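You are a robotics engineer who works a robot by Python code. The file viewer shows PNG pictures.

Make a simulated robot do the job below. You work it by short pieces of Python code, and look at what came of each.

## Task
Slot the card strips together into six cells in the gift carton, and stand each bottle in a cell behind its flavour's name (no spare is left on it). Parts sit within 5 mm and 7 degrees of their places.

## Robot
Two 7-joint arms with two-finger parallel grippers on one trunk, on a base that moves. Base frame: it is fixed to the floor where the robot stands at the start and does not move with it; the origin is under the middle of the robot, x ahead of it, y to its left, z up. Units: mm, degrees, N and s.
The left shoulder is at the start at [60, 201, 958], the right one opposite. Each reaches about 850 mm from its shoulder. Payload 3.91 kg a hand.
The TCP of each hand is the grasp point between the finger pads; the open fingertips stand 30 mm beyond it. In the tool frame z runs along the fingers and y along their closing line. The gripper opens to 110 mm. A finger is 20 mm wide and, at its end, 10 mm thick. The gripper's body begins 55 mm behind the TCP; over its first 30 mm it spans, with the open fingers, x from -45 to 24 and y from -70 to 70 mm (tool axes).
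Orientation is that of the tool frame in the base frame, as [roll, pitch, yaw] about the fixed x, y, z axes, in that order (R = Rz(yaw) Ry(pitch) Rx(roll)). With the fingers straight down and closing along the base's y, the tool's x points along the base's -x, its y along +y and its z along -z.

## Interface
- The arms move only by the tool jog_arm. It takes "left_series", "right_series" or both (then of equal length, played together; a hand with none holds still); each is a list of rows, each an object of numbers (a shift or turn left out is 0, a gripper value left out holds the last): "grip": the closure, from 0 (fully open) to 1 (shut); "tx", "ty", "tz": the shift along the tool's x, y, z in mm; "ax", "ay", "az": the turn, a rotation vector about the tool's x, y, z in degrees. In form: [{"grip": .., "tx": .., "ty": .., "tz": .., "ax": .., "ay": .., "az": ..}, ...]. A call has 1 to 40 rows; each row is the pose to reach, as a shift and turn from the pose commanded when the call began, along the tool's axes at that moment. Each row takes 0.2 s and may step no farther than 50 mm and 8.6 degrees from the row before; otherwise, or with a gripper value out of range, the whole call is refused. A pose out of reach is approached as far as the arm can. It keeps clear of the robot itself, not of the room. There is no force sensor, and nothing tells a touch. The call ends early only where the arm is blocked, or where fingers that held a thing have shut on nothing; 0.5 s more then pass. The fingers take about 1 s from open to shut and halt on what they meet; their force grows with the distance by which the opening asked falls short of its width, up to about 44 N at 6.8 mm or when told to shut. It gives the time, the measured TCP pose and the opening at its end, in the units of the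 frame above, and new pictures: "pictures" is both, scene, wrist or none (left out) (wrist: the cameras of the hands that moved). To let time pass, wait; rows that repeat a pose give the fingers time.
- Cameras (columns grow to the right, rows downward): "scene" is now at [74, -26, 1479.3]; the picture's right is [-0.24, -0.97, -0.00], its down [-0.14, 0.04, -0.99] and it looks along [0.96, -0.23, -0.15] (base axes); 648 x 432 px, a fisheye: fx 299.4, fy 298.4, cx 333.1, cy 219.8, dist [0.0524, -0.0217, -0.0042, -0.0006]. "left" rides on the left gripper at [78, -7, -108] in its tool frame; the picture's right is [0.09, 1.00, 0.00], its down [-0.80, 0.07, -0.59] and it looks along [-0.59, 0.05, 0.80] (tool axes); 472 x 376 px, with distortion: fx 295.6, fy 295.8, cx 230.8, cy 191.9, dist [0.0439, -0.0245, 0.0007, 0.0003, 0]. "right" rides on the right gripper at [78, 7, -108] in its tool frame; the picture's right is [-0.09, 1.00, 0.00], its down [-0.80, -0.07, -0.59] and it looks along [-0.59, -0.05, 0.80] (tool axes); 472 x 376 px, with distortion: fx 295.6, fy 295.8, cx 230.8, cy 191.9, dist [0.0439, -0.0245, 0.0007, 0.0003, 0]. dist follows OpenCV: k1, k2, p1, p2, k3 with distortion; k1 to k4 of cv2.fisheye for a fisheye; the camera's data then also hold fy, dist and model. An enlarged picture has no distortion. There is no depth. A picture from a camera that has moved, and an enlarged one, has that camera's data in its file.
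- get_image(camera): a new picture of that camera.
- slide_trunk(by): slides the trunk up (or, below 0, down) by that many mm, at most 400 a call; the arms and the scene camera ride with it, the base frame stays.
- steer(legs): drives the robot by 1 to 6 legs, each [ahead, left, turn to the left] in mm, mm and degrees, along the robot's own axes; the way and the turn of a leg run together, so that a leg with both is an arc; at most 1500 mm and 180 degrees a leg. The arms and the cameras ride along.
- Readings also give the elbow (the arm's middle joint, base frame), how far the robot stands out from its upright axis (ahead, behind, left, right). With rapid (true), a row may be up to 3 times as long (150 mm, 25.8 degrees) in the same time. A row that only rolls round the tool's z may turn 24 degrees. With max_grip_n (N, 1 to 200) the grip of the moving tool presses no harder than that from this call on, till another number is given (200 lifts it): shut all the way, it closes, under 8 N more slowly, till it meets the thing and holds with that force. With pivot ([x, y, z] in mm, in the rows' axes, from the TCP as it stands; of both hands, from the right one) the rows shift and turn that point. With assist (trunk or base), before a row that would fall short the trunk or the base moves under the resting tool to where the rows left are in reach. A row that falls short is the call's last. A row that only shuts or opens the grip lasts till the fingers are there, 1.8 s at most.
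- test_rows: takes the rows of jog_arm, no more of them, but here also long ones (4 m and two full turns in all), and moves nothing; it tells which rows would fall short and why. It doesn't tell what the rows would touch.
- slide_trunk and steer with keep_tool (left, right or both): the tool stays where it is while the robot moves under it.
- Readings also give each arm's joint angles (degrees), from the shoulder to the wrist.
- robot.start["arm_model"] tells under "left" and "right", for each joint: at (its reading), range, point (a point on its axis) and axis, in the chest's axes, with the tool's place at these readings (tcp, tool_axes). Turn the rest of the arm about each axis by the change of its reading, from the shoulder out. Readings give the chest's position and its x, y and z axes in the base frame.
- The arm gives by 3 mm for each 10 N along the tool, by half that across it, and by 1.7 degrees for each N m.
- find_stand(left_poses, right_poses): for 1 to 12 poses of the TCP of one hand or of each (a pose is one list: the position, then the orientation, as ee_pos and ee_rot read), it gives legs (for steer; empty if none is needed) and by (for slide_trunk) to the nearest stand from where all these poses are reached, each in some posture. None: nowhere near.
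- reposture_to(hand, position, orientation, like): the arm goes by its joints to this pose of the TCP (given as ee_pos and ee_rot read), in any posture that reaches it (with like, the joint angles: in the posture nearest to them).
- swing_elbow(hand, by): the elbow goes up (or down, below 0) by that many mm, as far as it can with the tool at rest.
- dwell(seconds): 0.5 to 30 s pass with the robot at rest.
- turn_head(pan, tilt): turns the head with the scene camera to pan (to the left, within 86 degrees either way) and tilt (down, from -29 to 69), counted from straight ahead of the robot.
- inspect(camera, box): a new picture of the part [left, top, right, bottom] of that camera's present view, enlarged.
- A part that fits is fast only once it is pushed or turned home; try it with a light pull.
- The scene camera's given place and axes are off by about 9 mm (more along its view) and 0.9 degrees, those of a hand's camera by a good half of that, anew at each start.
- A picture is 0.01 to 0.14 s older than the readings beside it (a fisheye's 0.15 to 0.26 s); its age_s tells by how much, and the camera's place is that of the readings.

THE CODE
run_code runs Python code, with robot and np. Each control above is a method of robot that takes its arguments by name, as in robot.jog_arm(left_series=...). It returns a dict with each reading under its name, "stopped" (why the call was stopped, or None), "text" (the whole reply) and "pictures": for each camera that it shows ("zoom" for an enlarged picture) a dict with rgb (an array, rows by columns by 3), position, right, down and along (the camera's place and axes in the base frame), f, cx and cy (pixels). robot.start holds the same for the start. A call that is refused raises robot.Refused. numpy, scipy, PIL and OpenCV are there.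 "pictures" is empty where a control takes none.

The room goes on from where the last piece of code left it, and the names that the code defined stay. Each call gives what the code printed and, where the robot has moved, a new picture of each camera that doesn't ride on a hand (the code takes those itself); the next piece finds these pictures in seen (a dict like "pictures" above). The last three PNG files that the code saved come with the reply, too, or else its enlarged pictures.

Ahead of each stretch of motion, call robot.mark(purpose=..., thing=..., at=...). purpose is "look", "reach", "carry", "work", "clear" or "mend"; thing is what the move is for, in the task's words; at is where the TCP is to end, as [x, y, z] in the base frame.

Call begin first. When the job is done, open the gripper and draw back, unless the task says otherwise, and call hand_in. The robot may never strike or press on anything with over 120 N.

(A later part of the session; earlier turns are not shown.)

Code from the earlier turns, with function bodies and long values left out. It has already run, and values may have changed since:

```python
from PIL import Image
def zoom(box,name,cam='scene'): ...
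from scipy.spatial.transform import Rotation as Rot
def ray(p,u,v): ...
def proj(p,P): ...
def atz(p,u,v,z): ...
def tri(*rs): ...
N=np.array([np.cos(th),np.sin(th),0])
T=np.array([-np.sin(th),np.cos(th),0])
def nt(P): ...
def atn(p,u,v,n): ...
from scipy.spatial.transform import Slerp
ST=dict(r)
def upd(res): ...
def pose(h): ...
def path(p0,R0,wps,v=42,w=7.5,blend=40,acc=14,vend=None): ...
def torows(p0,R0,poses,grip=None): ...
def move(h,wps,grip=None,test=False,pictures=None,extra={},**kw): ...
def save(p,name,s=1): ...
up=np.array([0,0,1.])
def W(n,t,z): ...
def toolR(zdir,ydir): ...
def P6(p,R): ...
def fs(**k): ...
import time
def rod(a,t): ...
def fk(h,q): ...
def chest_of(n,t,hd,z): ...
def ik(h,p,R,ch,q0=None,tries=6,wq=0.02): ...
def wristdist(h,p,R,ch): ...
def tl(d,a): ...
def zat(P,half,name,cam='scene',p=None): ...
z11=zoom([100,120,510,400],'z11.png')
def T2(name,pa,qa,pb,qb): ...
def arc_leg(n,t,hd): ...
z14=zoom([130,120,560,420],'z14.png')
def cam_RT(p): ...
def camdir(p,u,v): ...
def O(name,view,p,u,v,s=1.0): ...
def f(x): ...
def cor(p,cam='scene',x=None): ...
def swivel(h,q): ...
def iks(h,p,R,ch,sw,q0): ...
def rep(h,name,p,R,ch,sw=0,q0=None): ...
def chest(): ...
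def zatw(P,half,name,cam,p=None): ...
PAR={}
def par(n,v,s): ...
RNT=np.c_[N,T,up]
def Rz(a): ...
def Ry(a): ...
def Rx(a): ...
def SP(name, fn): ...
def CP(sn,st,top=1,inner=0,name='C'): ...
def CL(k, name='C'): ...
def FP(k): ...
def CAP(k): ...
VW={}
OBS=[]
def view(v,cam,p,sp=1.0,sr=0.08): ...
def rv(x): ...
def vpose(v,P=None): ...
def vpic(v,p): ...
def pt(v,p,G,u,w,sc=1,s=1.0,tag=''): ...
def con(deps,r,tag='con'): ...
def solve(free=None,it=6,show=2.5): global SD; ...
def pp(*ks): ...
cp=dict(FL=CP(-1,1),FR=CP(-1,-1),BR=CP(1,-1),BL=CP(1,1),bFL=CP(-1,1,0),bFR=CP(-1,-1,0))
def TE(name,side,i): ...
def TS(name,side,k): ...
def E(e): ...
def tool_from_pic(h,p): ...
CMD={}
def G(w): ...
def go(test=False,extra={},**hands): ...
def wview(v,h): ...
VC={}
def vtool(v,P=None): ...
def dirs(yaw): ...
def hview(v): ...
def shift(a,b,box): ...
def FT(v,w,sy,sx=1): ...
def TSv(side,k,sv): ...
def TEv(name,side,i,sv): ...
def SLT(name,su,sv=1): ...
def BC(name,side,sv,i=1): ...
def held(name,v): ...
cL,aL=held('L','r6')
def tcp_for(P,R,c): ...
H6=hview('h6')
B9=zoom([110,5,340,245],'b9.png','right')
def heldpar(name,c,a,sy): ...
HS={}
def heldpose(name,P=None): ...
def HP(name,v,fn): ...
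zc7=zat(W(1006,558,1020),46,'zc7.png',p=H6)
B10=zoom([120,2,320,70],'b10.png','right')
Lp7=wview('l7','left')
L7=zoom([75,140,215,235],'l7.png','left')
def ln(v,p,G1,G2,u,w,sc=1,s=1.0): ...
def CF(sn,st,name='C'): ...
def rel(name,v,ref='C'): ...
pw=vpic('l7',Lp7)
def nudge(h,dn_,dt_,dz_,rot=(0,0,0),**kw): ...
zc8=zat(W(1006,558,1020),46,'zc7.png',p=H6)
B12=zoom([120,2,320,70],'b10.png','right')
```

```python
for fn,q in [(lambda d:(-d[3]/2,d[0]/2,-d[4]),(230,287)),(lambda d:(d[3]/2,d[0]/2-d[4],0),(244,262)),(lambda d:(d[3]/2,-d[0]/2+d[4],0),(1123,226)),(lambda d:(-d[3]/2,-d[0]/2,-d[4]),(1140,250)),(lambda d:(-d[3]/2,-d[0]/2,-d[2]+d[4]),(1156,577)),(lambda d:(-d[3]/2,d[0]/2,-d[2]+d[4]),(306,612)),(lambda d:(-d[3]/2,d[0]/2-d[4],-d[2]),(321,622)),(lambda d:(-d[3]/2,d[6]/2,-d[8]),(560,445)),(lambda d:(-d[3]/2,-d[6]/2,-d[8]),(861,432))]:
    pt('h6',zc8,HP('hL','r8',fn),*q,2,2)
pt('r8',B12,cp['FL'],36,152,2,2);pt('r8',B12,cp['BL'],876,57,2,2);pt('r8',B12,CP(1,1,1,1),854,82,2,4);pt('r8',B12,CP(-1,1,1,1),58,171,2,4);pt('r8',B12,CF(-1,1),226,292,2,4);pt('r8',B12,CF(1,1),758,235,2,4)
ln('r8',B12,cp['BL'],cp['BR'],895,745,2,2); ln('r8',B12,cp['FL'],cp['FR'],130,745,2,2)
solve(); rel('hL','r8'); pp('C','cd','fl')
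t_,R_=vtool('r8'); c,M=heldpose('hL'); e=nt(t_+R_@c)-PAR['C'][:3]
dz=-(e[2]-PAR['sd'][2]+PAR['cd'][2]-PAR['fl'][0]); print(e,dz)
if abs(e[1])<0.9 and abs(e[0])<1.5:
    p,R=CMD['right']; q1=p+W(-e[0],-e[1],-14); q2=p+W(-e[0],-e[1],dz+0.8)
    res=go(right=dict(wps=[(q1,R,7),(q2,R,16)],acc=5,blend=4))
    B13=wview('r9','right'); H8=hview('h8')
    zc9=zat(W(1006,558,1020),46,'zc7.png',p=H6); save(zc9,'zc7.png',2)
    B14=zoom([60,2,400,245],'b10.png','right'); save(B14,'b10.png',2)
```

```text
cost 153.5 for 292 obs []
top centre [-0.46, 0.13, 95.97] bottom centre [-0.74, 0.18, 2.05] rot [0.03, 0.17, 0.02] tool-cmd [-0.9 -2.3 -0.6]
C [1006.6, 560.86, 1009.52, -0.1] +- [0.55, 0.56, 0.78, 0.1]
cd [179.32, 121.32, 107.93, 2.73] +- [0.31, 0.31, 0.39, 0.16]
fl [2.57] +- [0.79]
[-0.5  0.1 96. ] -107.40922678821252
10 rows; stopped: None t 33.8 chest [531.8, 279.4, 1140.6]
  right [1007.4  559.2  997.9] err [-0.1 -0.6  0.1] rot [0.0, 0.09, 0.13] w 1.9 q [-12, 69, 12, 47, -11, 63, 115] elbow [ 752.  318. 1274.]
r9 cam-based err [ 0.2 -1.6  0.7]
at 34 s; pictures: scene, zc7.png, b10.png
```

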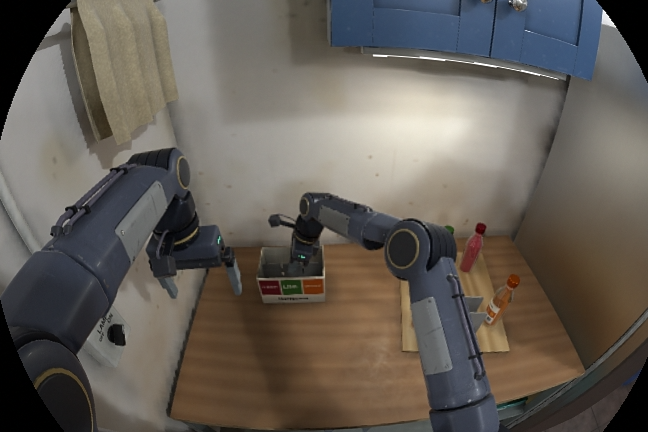

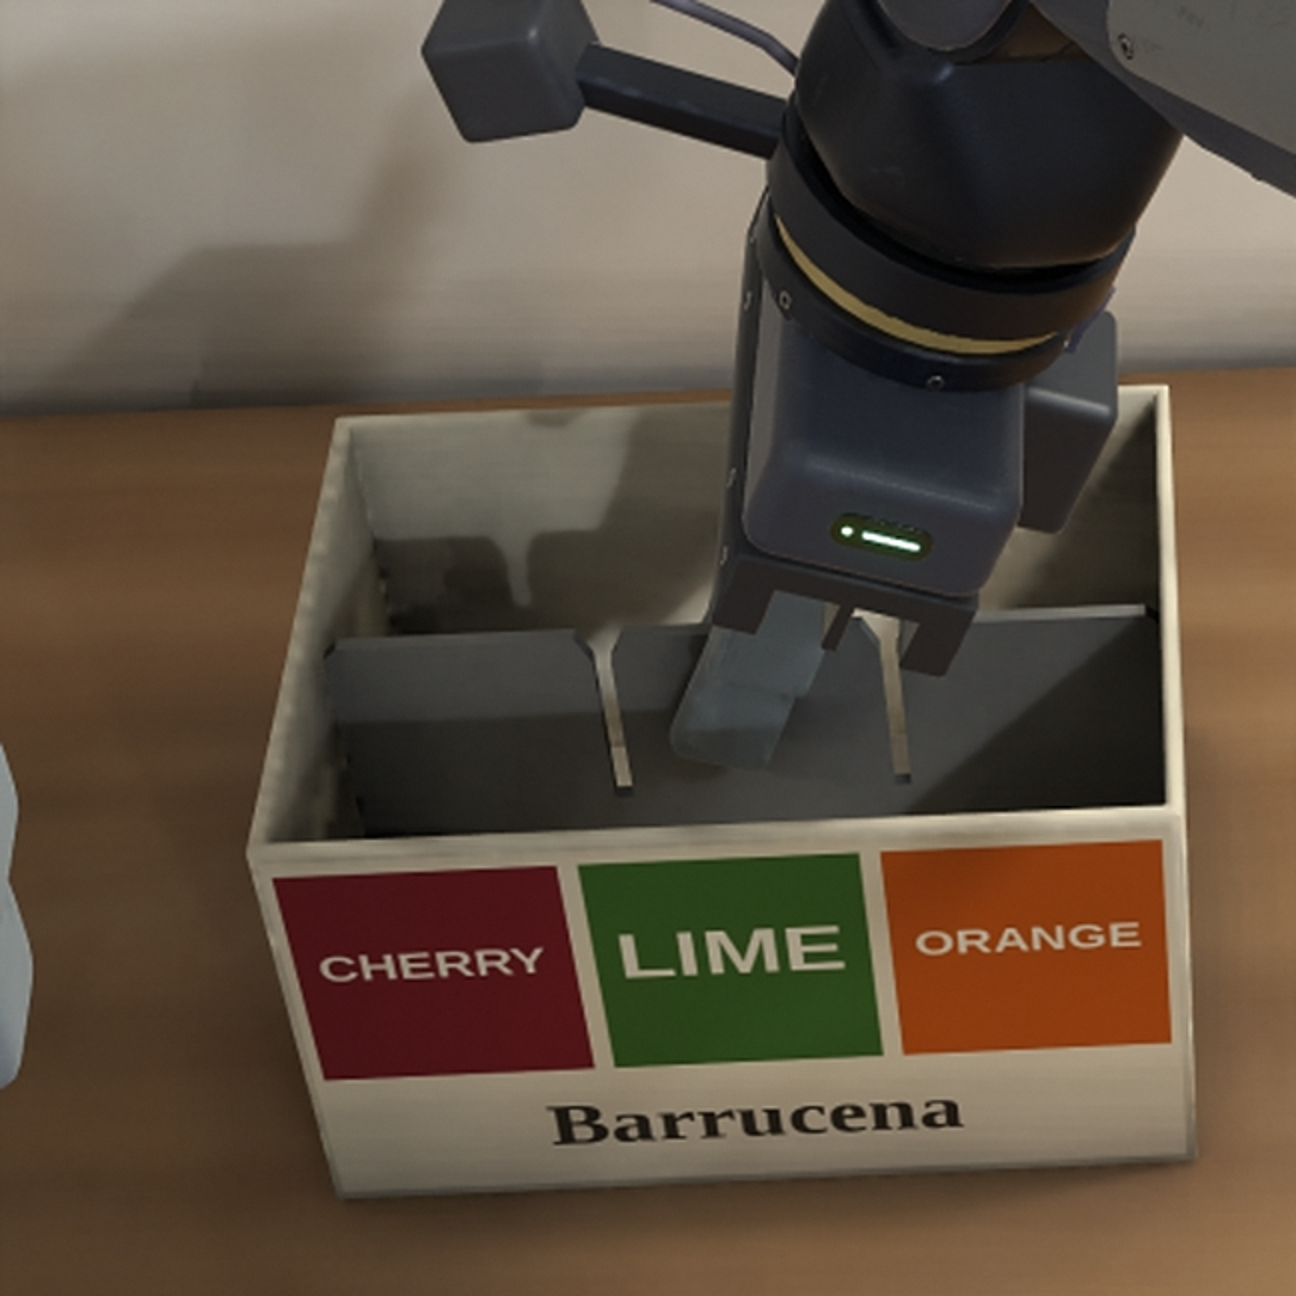

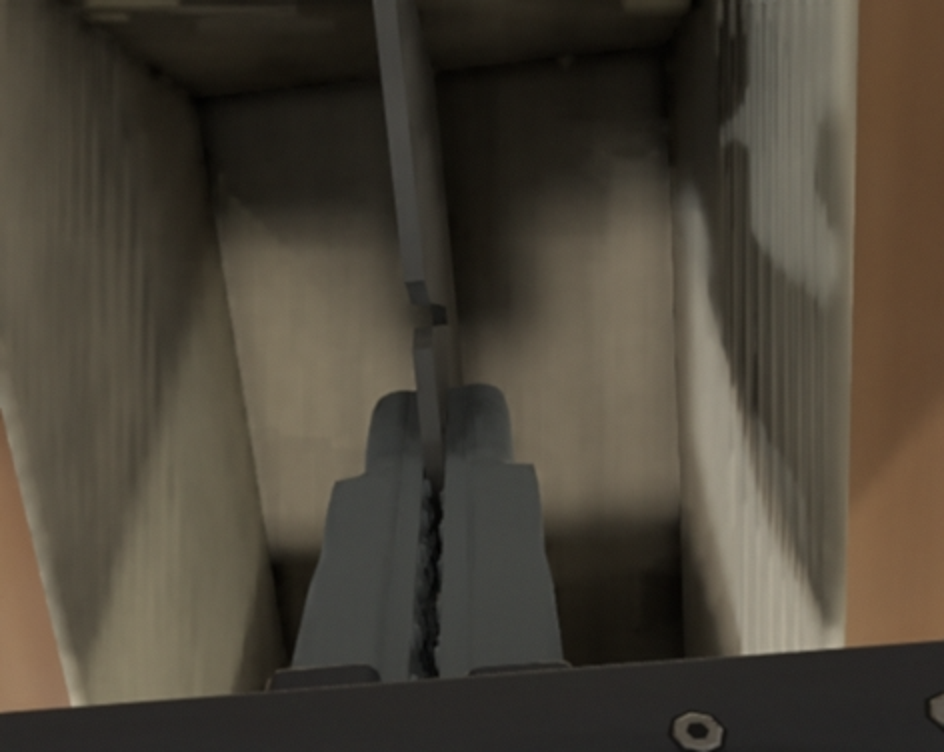

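```python
for G_,q in [(cp['FL'],(246,855)),(cp['FR'],(1184,814)),(cp['BR'],(1169,384)),(cp['BL'],(335,418)),(CP(-1,-1,1,1),(1167,803)),(CP(1,-1,1,1),(1157,393)),(CL('la'),(272,878)),(CL('lb'),(557,865)),(CL('lc'),(595,1068)),(CL('ld'),(324,1080)),(CL('le'),(880,852)),(CL('lf'),(1162,840)),(CL('lg'),(1171,1042)),(CL('lh'),(904,1054))]: pt('h8',zc9,G_,*q,2,2)
for fn,q in [(lambda d:(d[3]/2,d[0]/2-d[4],0),(338,640)),(lambda d:(d[3]/2,-d[0]/2+d[4],0),(1144,604)),(lambda d:(-d[3]/2,d[6]/2,-d[8]),(625,796)),(lambda d:(-d[3]/2,-d[6]/2,-d[8]),(904,783)),(lambda d:(d[3]/2,d[6]/2+d[5]/2+d[7],0),(573,629)),(lambda d:(d[3]/2,d[6]/2-d[5]/2-d[7],0),(622,627))]:
    pt('h8',zc9,HP('hL','r9',fn),*q,2,2)
ln('r9',B14,cp['BL'],cp['BR'],859,10,2,2); ln('r9',B14,cp['BL'],cp['BR'],846,640,2,2); ln('r9',B14,cp['FL'],cp['FR'],70,700,2,2); ln('r9',B14,cp['FL'],cp['FR'],3,420,2,2)
pt('r9',B14,CF(-1,1),196,98,2,3);pt('r9',B14,CF(1,1),666,45,2,3);ln('r9',B14,CF(-1,1),CF(-1,-1),265,520,2,2);ln('r9',B14,CF(1,1),CF(1,-1),680,490,2,2)
solve(); rel('hL','r9'); pp('C','cd','fl')
Nc,Tc=dirs(PAR['C'][3]); C0=RNT@PAR['C'][:3]; ztop=PAR['C'][2]-PAR['cd'][2]+PAR['fl'][0]+PAR['sd'][2]; print(ztop)
def CW(n,t,z): return np.r_[(C0+n*Nc+t*Tc)[:2],z]
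RH=toolR(tl(-Tc,40),Nc); hold=CW(0,57,ztop+4)
d=dict(wps=[(CW(-70,82,1092),RH)],grip=G(26))
go(test=True,left=d)
robot.mark(purpose="reach",thing="long card strip",at=hold.tolist())
res=go(left=d); print(swivel('left',ST['left_joint angles']),res['stands out'])
Lp8=wview('l8','left'); save(Lp8,'l8.png',2)
H9=hview('h9'); zz=zat(W(960,640,1080),95,'zz.png',p=H9)
```

```text
cost 165.5 for 320 obs []
top centre [0.59, -0.31, -7.62] bottom centre [0.35, -0.34, -101.84] rot [-0.02, 0.15, 0.14] tool-cmd [-0.1 -2.1  1.4]
C [1006.83, 561.3, 1008.84, -0.09] +- [0.46, 0.5, 0.72, 0.09]
cd [179.61, 121.39, 108.1, 2.77] +- [0.29, 0.29, 0.37, 0.14]
fl [2.64] +- [0.72]
997.5979284930388
17 rows: every row is in reach
17 rows; stopped: None t 38.0 chest [533.0, 280.2, 1140.4]
  left [ 936.6  643.1 1089.5] err [-0.4 -0.3 -2.5] rot [0.0, 0.0, -0.21] w 25.7 q [-13, 48, -26, 67, 39, 78, -113] elbow [ 653.  725. 1375.]
1.0242833683524608 [699.0, 287.0, 312.0, 287.0]
l8 cam-based err [ 0.2 -1.7 -2.4]
at 38 s; pictures: scene, l8.png, zz.png
```

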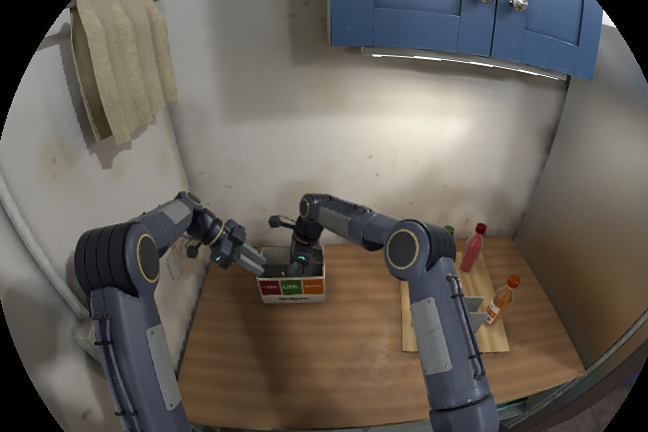

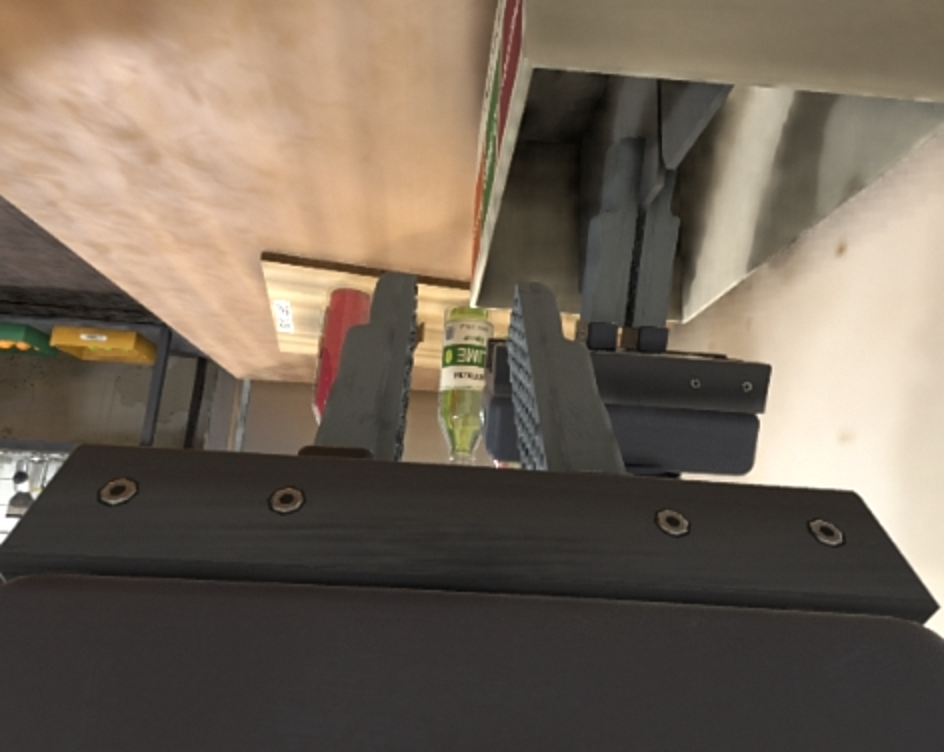

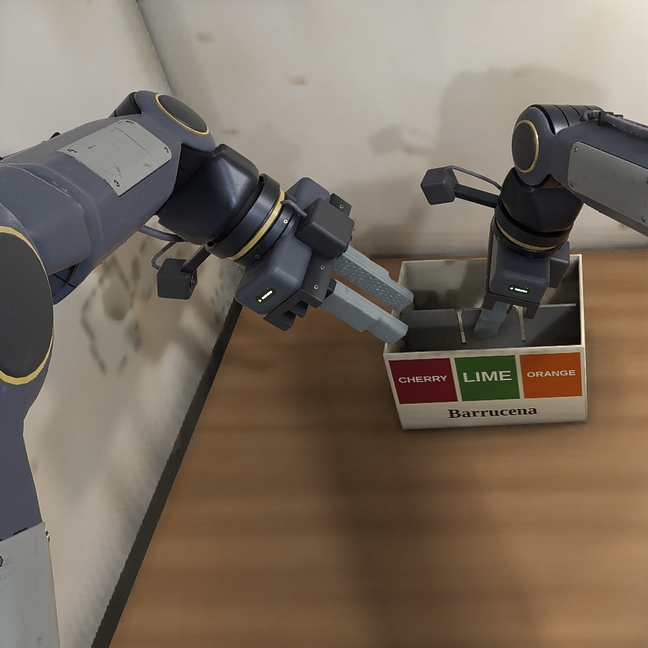

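```python
L8=zoom([180,20,380,180],'l8.png','left'); save(L8,'l8.png',2.5)
zc10=zat(W(990,580,1020),50,'zc7.png',p=H9); save(zc10,'zc7.png',2)
B15=wview('r10','right'); B16=zoom([120,2,320,70],'b10.png','right'); 
def saveb(p,name,s=2,g=0.55):
    im=Image.fromarray((255*(p['rgb']/255.)**g).astype(np.uint8)); im.resize((int(im.width*s),int(im.height*s)),Image.BICUBIC).save(name)
saveb(B16,'b10.png')
```

```text
r10 cam-based err [ 0.3 -1.4  0.9]
at 38 s; pictures: l8.png, zc7.png, b10.png
```

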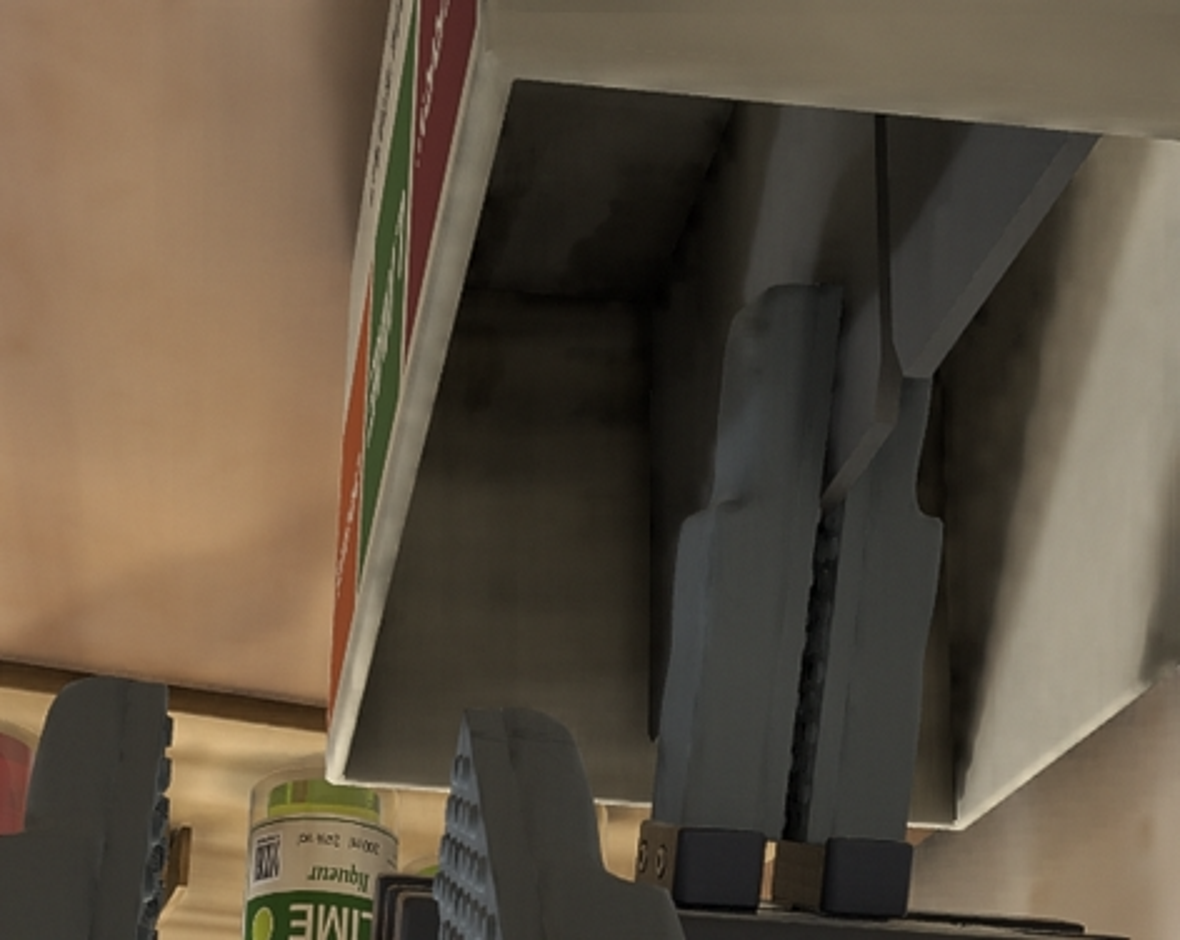

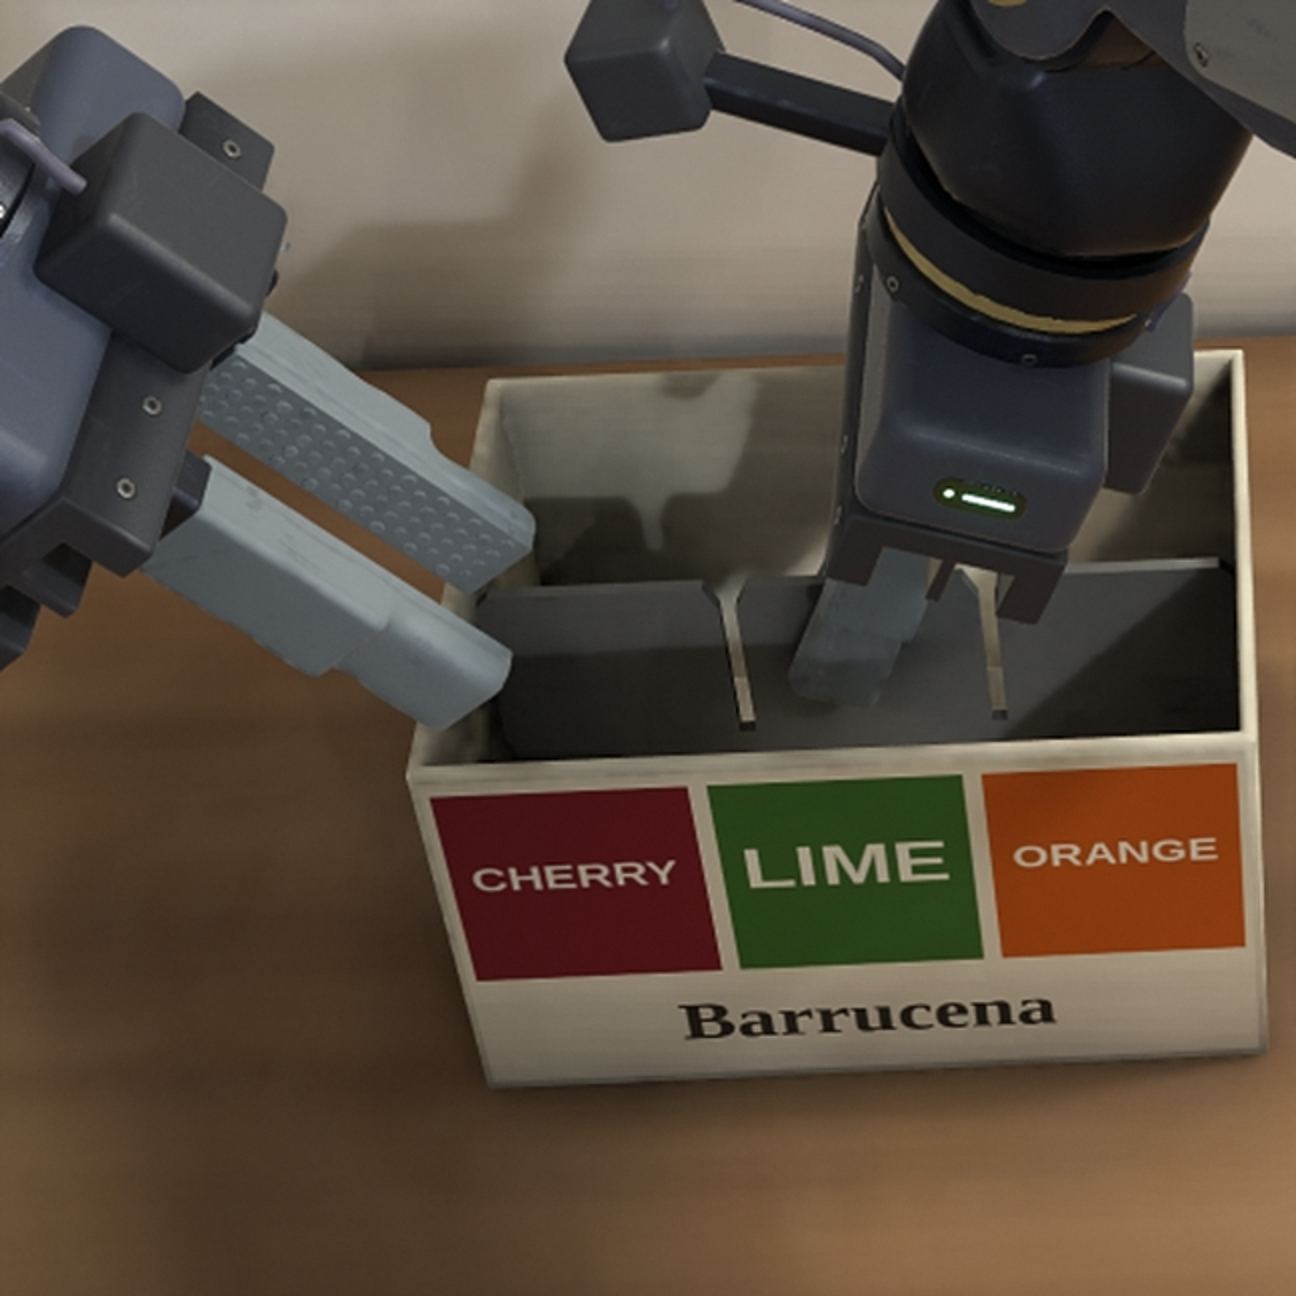

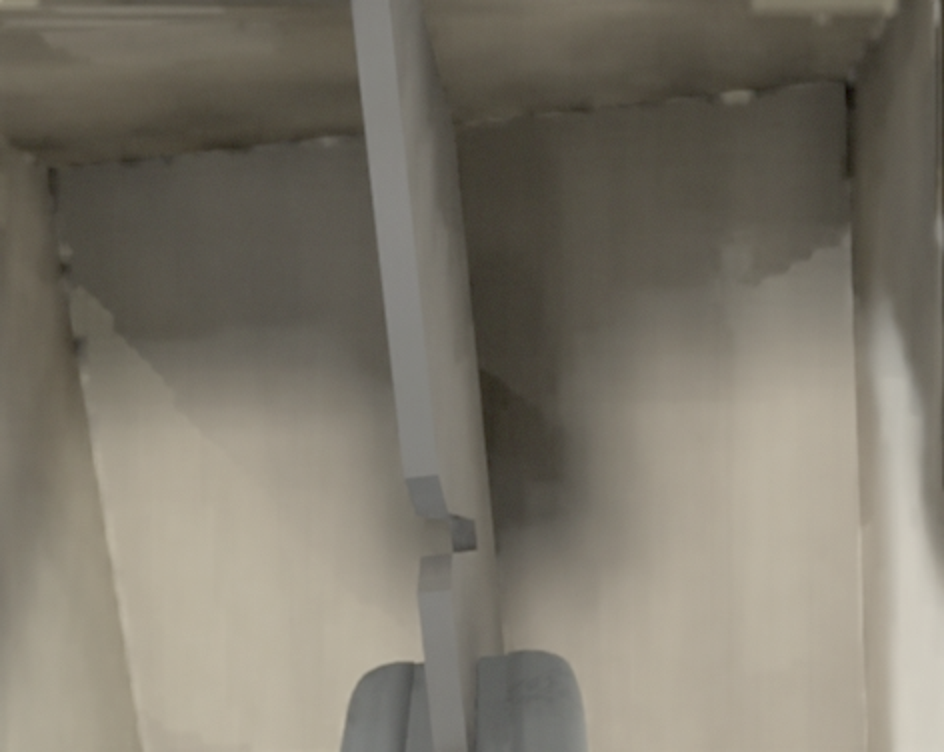

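```python
for G_,q in [(cp['FL'],(406,774)),(cp['FR'],(1255,741)),(cp['BR'],(1243,349)),(cp['BL'],(487,380)),(CP(-1,-1,1,1),(1240,732)),(CP(1,-1,1,1),(1231,359)),(CL('la'),(430,797)),(CL('lb'),(688,786)),(CL('lc'),(722,969)),(CL('ld'),(477,981)),(CL('le'),(981,774)),(CL('lf'),(1237,764)),(CL('lg'),(1245,946)),(CL('lh'),(1003,957)),(FT('l8',25.7,1,1),(469,595)),(FT('l8',25.7,1,-1),(527,553))]: pt('h9',zc10,G_,*q,2,2)
for fn,q in [(lambda d:(d[3]/2,d[0]/2-d[4],0),(488,590)),(lambda d:(d[3]/2,-d[0]/2+d[4],0),(1218,558)),(lambda d:(-d[3]/2,d[6]/2,-d[8]),(748,730)),(lambda d:(-d[3]/2,-d[6]/2,-d[8]),(1000,719)),(lambda d:(d[3]/2,d[6]/2+d[5]/2+d[7],0),(701,581)),(lambda d:(d[3]/2,d[6]/2-d[5]/2-d[7],0),(746,578))]:
    pt('h9',zc10,HP('hL','r10',fn),*q,2,2)
for G_,q in [(CP(-1,1,1,1),(512,79)),(CP(-1,-1,1,1),(344,777)),(cp['FR'],(327,781)),(cp['BR'],(963,829)),(FT('l8',25.7,-1),(167,685)),(FT('l8',25.7,1),(465,710)),(HP('hL','r10',lambda d:(-d[3]/2,d[6]/2+d[5]/2+d[7],0)),(902,376)),(HP('hL','r10',lambda d:(d[3]/2,d[6]/2+d[5]/2+d[7],0)),(930,378)),(HP('hL','r10',lambda d:(d[3]/2,d[6]/2-d[5]/2-d[7],0)),(896,424)),(FT('r10',1.9,-1),(843,287))]: pt('l8',L8,G_,*q,2.5,2.5)
ln('l8',L8,CP(-1,1,1,1),CP(1,1,1,1),1100,134,2.5,2); ln('l8',L8,HP('hL','r10',lambda d:(d[3]/2,0,0)),HP('hL','r10',lambda d:(d[3]/2,80,0)),1100,137,2.5,2)
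pt('r10',B16,CF(-1,1),52,167,2,3);pt('r10',B16,CF(1,1),848,81,2,3);ln('r10',B16,CF(-1,1),CF(-1,-1),140,745,2,2);ln('r10',B16,CF(1,1),CF(1,-1),864,745,2,2)
solve(); rel('hL','r10'); rel('hL','r9'); pp('C','cd','fl','sd','cal_left','ft')
t_,R_=vtool('l8'); print(nt(t_-VC['l8'][0]))
```

```text
cost 185.8 for 358 obs []
top centre [0.6, 0.25, -9.61] bottom centre [0.46, 0.15, -103.78] rot [-0.06, 0.09, 0.13] tool-cmd [ 0.2 -1.4 -0.2]
top centre [0.6, -0.33, -7.82] bottom centre [0.38, -0.37, -101.99] rot [-0.02, 0.14, 0.17] tool-cmd [ 0.2 -2.   1.6]
C [1007.16, 561.34, 1008.93, -0.15] +- [0.36, 0.38, 0.56, 0.08]
cd [179.68, 121.41, 108.15, 2.84] +- [0.26, 0.25, 0.36, 0.12]
fl [2.33] +- [0.64]
sd [171.82, 113.87, 94.17, 3.03, 2.74, 3.39, 58.96, 3.18, 47.85] +- [0.34, 0.36, 0.38, 0.09, 0.14, 0.2, 0.16, 0.11, 0.28]
cal_left [-0.24, -0.1, 0.38, -0.27, 1.95, -9.05] +- [0.12, 0.11, 0.12, 0.38, 0.51, 0.71]
ft [9.14, 0.69, 29.66] +- [0.17, 0.1, 0.46]
[-1.  -1.  -2.5]
at 38 s; pictures: none, as the robot has not moved
```

```python
p,R=CMD['left']; CMD['left']=(p+W(-.6,-.8,-2.5),R)
Nc,Tc=dirs(PAR['C'][3]); C0=RNT@PAR['C'][:3]; ztop=PAR['C'][2]-PAR['cd'][2]+PAR['fl'][0]+PAR['sd'][2]
RH=toolR(tl(-Tc,40),Nc); hold=CW(0.2,57,ztop+4)
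res=go(left=dict(wps=[(CW(0,73,ztop+50),RH,30),(hold,RH,14)],blend=12,acc=8),right=nudge('right',-.4,0,-2.0,v=2,acc=2))
time.sleep(0.7)
def fresh():
    r_=robot.get_image(camera='left'); print({k:v for k,v in r_.items() if k!='pictures'})
fresh()
Lp9=wview('l9','left'); saveb(Lp9,'l8.png',2,.7)
H10=hview('h10'); zc11=zat(W(990,590,1020),50,'zc7.png',p=H9); saveb(zc11,'zc7.png',2,.8)
```

```text
9 rows; stopped: None t 40.2 chest [532.7, 280.1, 1140.6]
  left [1007.1  618.1 1003.6] err [-0.4 -0.2  2.3] rot [0.0, 0.08, -0.21] w 25.7 q [-8, 67, -23, 47, 42, 78, -110] elbow [ 718.  712. 1283.]
  right [1007.   559.2  997.6] err [-0.1 -0.6  1.8] rot [0.1, 0.19, 0.07] w 1.9 q [-11, 68, 12, 48, -11, 62, 115] elbow [ 753.  320. 1277.]
{'stopped': None, 'text': 'taken', 'taken': ''}
l9 cam-based err [-1.4 -1.1  2.7]
at 40 s; pictures: scene, l8.png, zc7.png
```

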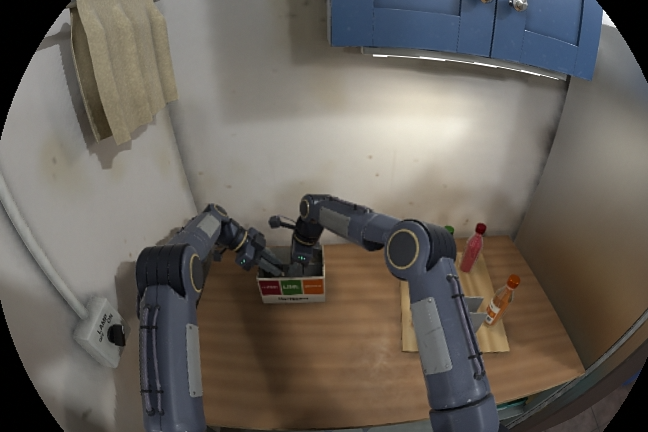

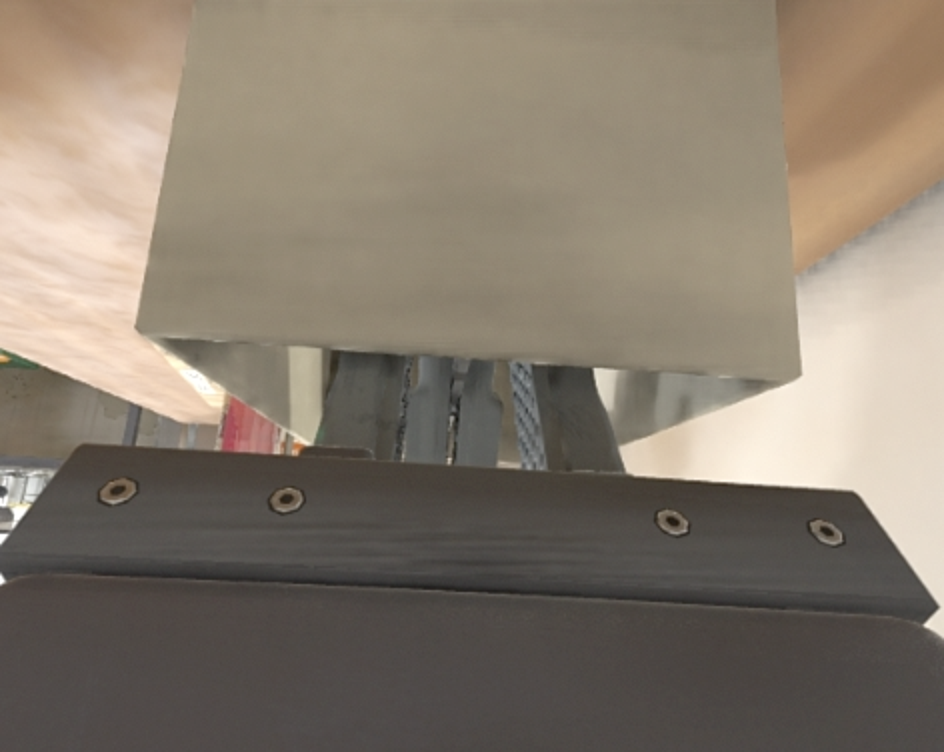

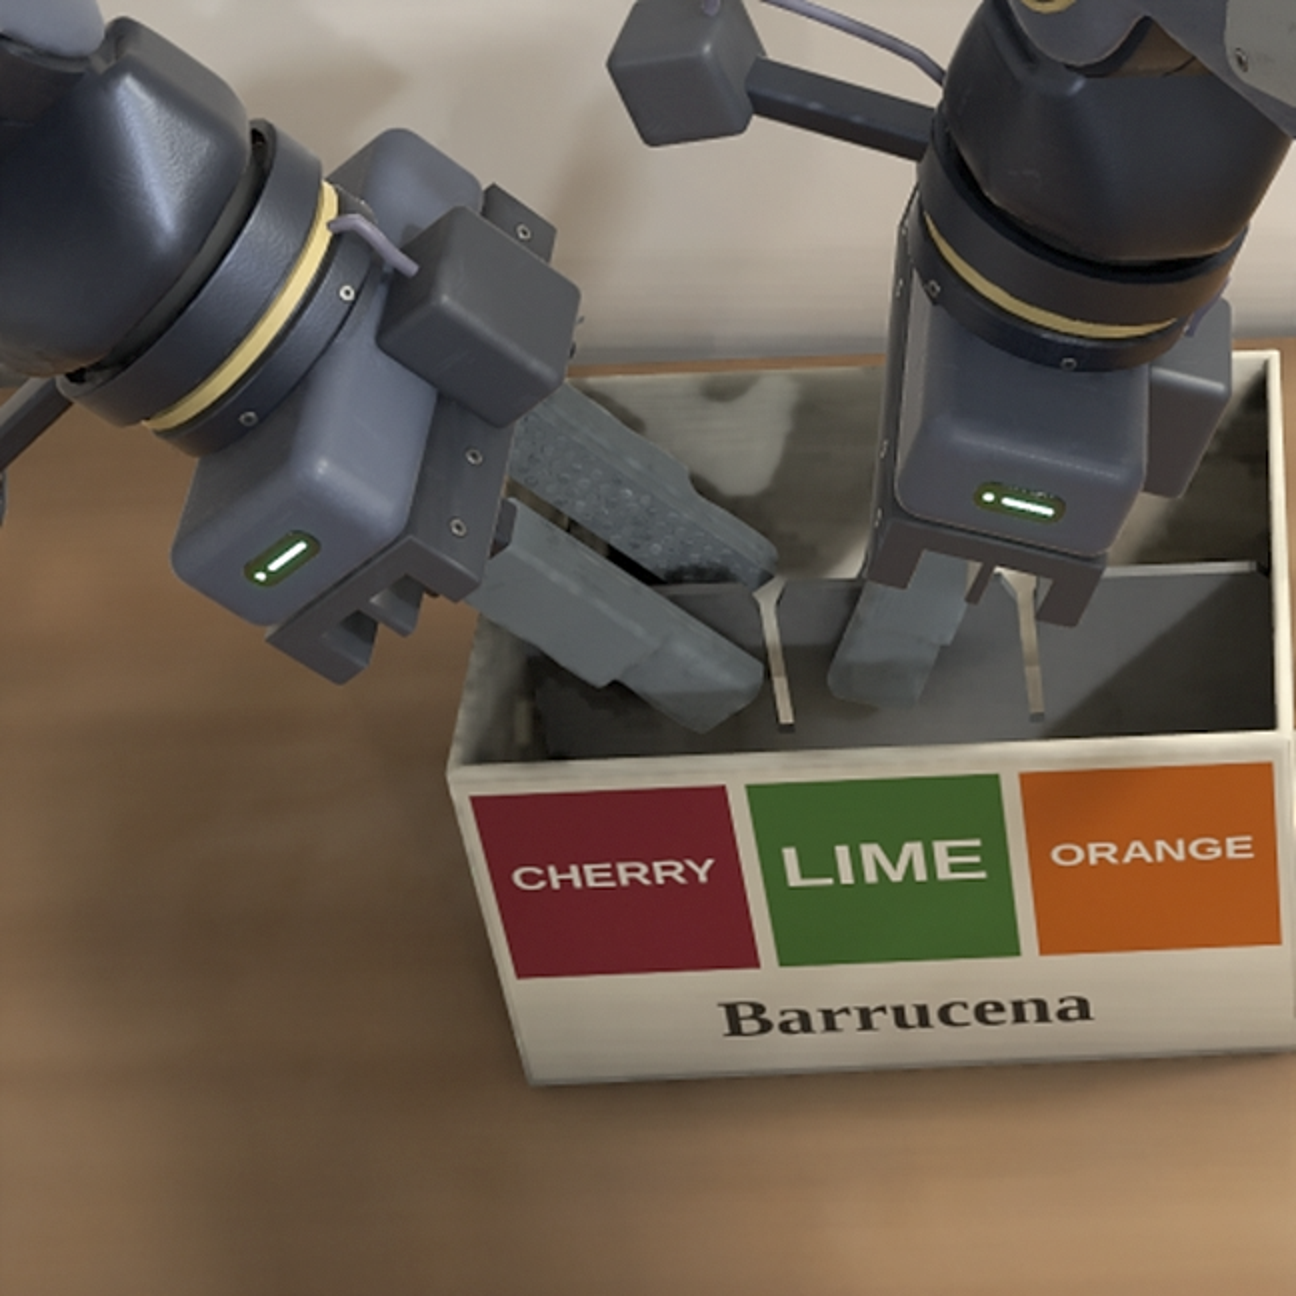

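```python
pt('l9',Lp9,cp['FL'],135,326,2,1.5);pt('l9',Lp9,cp['BL'],802,374,2,1.5);ln('l9',Lp9,cp['FL'],cp['bFL'],194,3,2,1.5);ln('l9',Lp9,cp['BL'],cp['bFL'] if 0 else CP(1,1,0),775,3,2,1.5)
solve(); t_,R_=vtool('l9'); print('left rel carton',nt(t_)-PAR['C'][:3],nt(t_-CMD['left'][0]))
off=nt(t_)[0]-PAR['C'][0]-0.15
Nr1,Tr1=dirs(PAR['s1'][3]); RS=toolR(tl(-Tr1,25),-Nr1); gS=RNT@PAR['s1'][:3]-22*Tr1-2*up
p,R=CMD['right']; Rmid=toolR(tl(N,8),T)
d=dict(wps=[(p+up*62-T*16,R,22),(W(950,415,1150),Slerp([0,1],Rot.concatenate([R,Rmid]))(.45)),(W(880,280,1160),Rmid),(gS+up*140,RS),(gS+up*52,RS,25)],blend=[25,50,50,40],w=8.2)
go(test=True,right=d)
print(off)
```

```text
cost 188.1 for 362 obs []
left rel carton [-0.3 56.2 -5.3] [-0.7 -0.8  2.4]
31 rows: every row is in reach
-0.43843090563805165
at 40 s; pictures: scene
```

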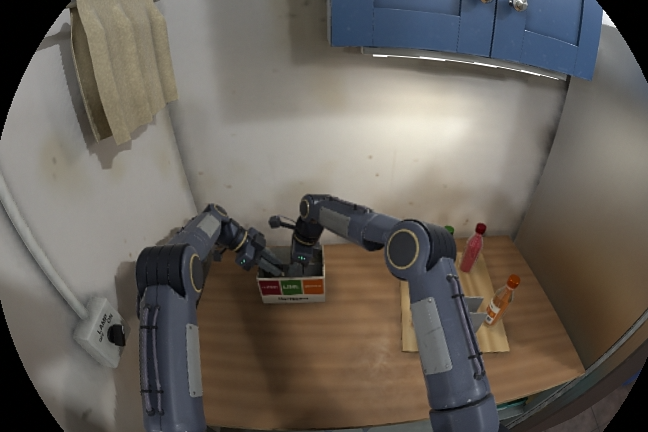

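```python
robot.mark(purpose="work",thing="long card strip",at=hold.tolist())
res=upd(robot.jog_arm(left_series=[dict(grip=1.0)],max_grip_n=25)); print(res['stopped'],res['left_width'])
assert 0.8<res['left_width']<4
robot.mark(purpose="clear",thing="long card strip",at=d['wps'][0][0].tolist())
res=upd(robot.jog_arm(right_series=[dict(grip=G(26))])); print(res['stopped'],res['right_width'])
B17=wview('r11','right'); B18=zoom([120,2,320,70],'b10.png','right'); saveb(B18,'b10.png')
robot.mark(purpose="reach",thing="first short card strip",at=gS.tolist())
res=go(right=d)
B19=wview('r12','right'); save(B19,'b0.png',2)
H11=hview('h11'); zc12=zat(W(1006,565,1000),48,'zc7.png',p=H9); saveb(zc12,'zc7.png',2,.8)
```

```text
None 2.1
None 26.3
r11 cam-based err [-1.2 -1.8 -1.3]
31 rows; stopped: None t 49.9 chest [530.2, 279.9, 1141.7]
  right [ 799.6  106.8 1055.6] err [-0.   1.1  1.2] rot [0.05, 0.27, 0.04] w 26.3 q [28, 20, 20, 107, -57, 68, -54] elbow [ 566.  124. 1423.]
r12 cam-based err [1.2 0.9 2.4]
at 50 s; pictures: scene, b10.png, b0.png, zc7.png
```

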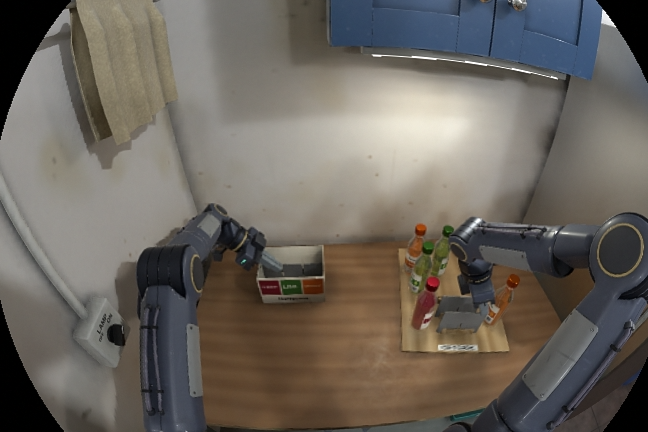

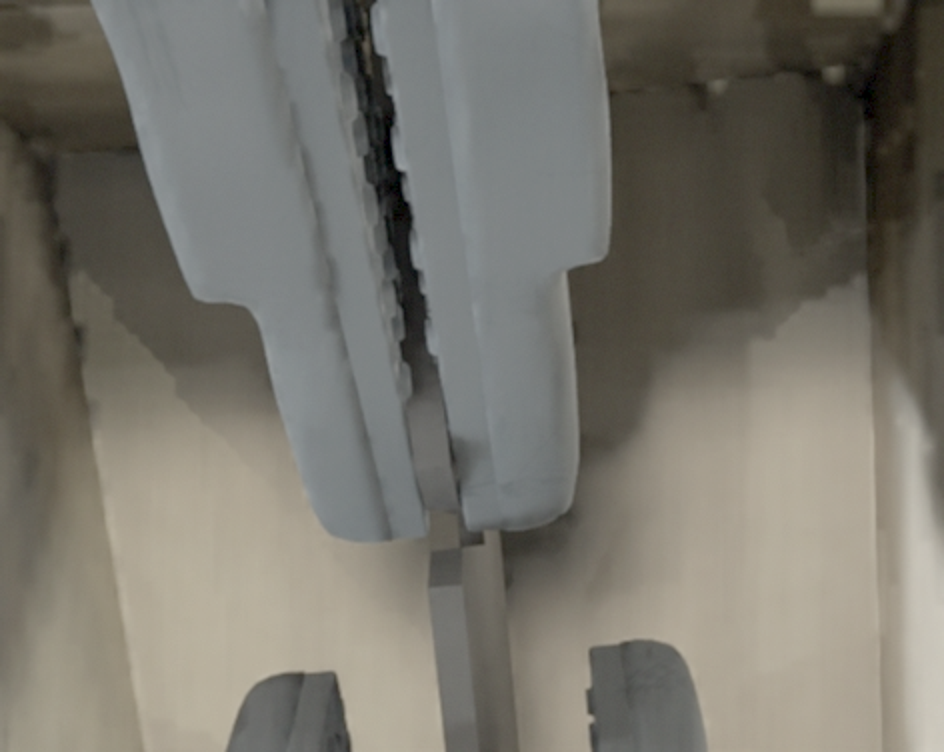

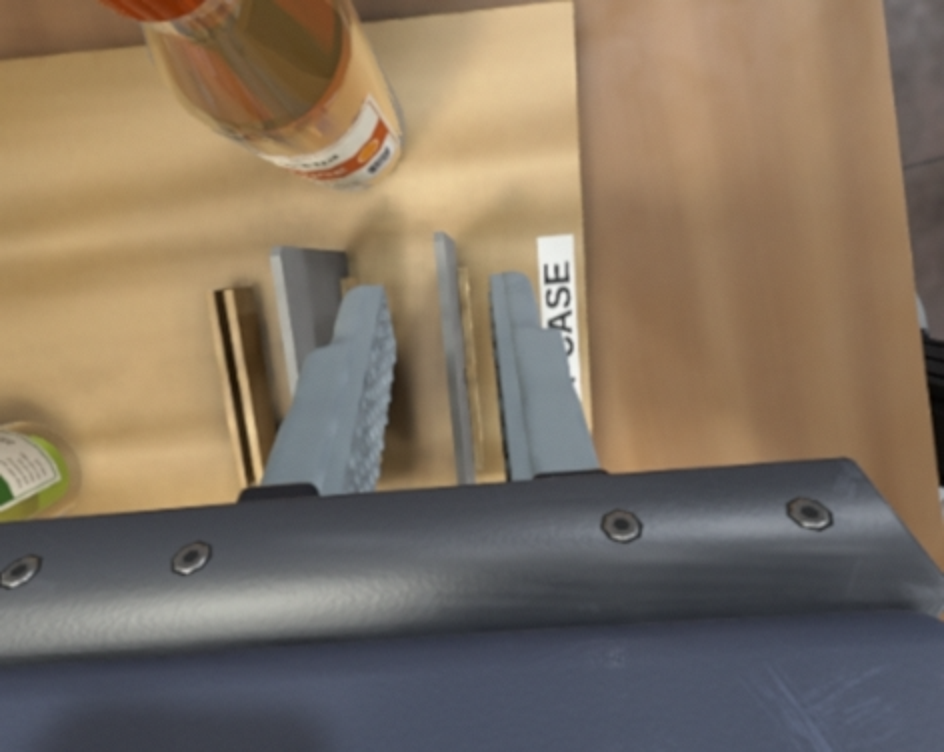

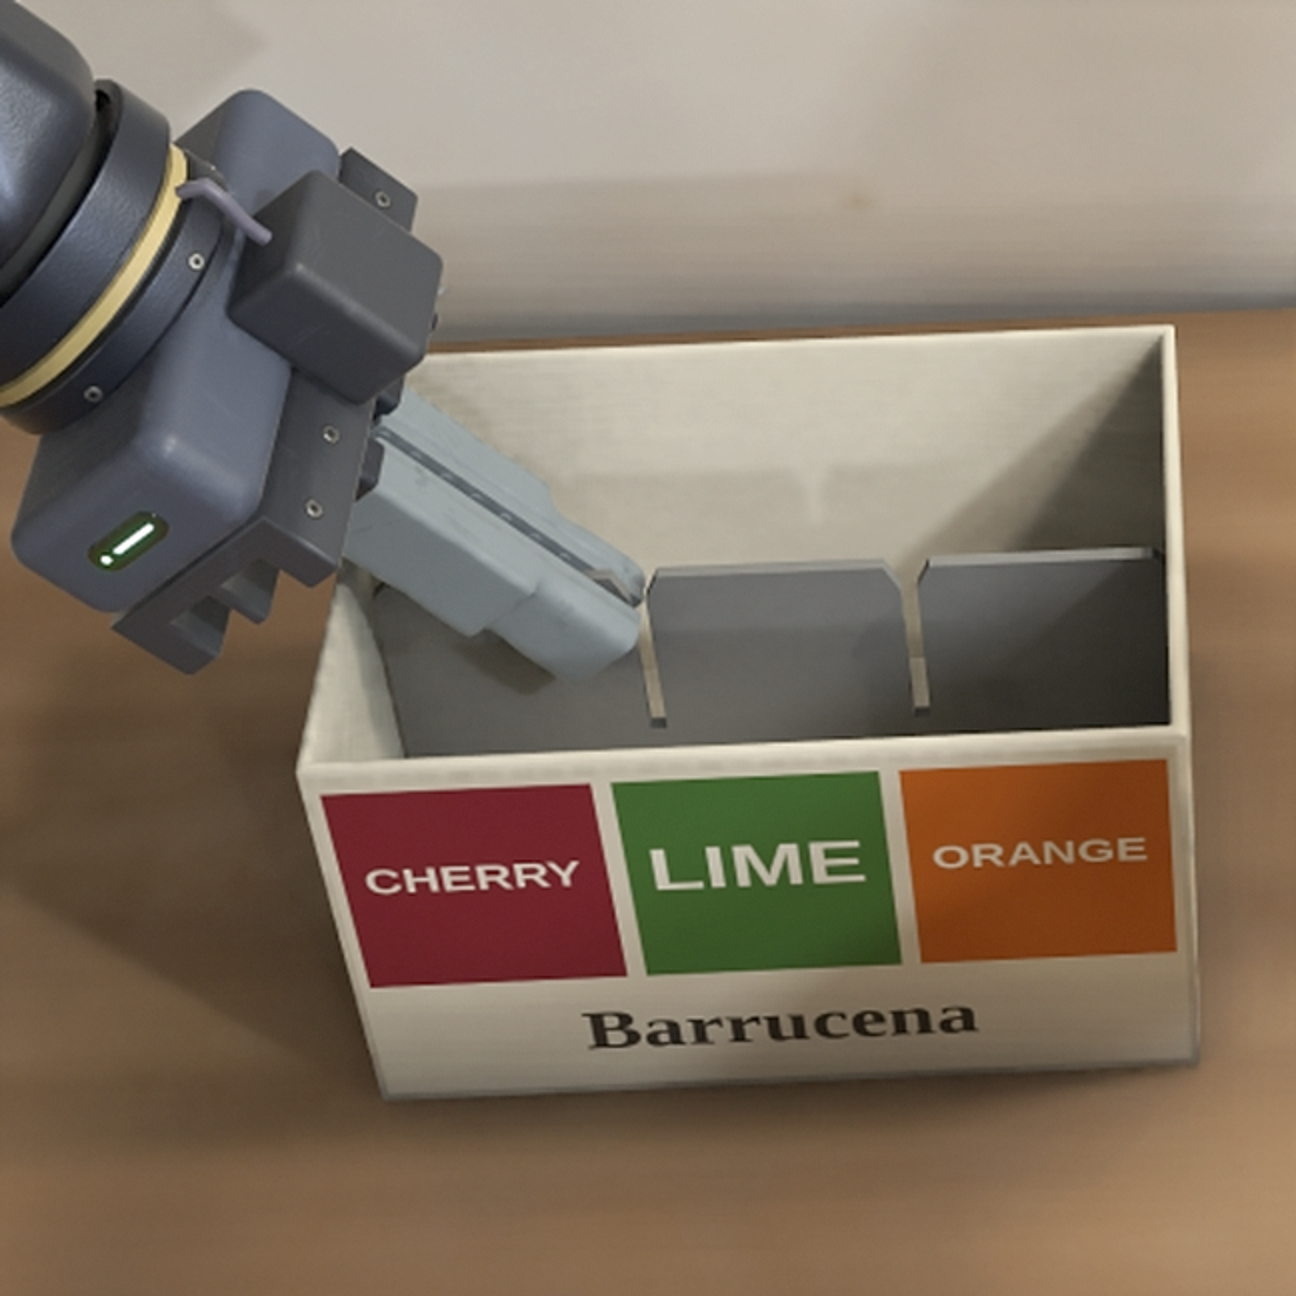

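```python
B20=wview('r12','right'); print(shift(B19,B20,(100,100,160,200)),B19['age_s'],B20['age_s'])
B21=zoom([120,95,300,225],'b1.png','right'); saveb(B21,'b1.png',2,.9)
zb4=zat(W(830,110,1000),46,'zb3.png',p=H11); saveb(zb4,'zb3.png',1.5,.9)
```

```text
r12 cam-based err [1.2 0.9 2.4]
[-0.01, -0.04] 0.099 0.099
at 50 s; pictures: b1.png, zb3.png
```

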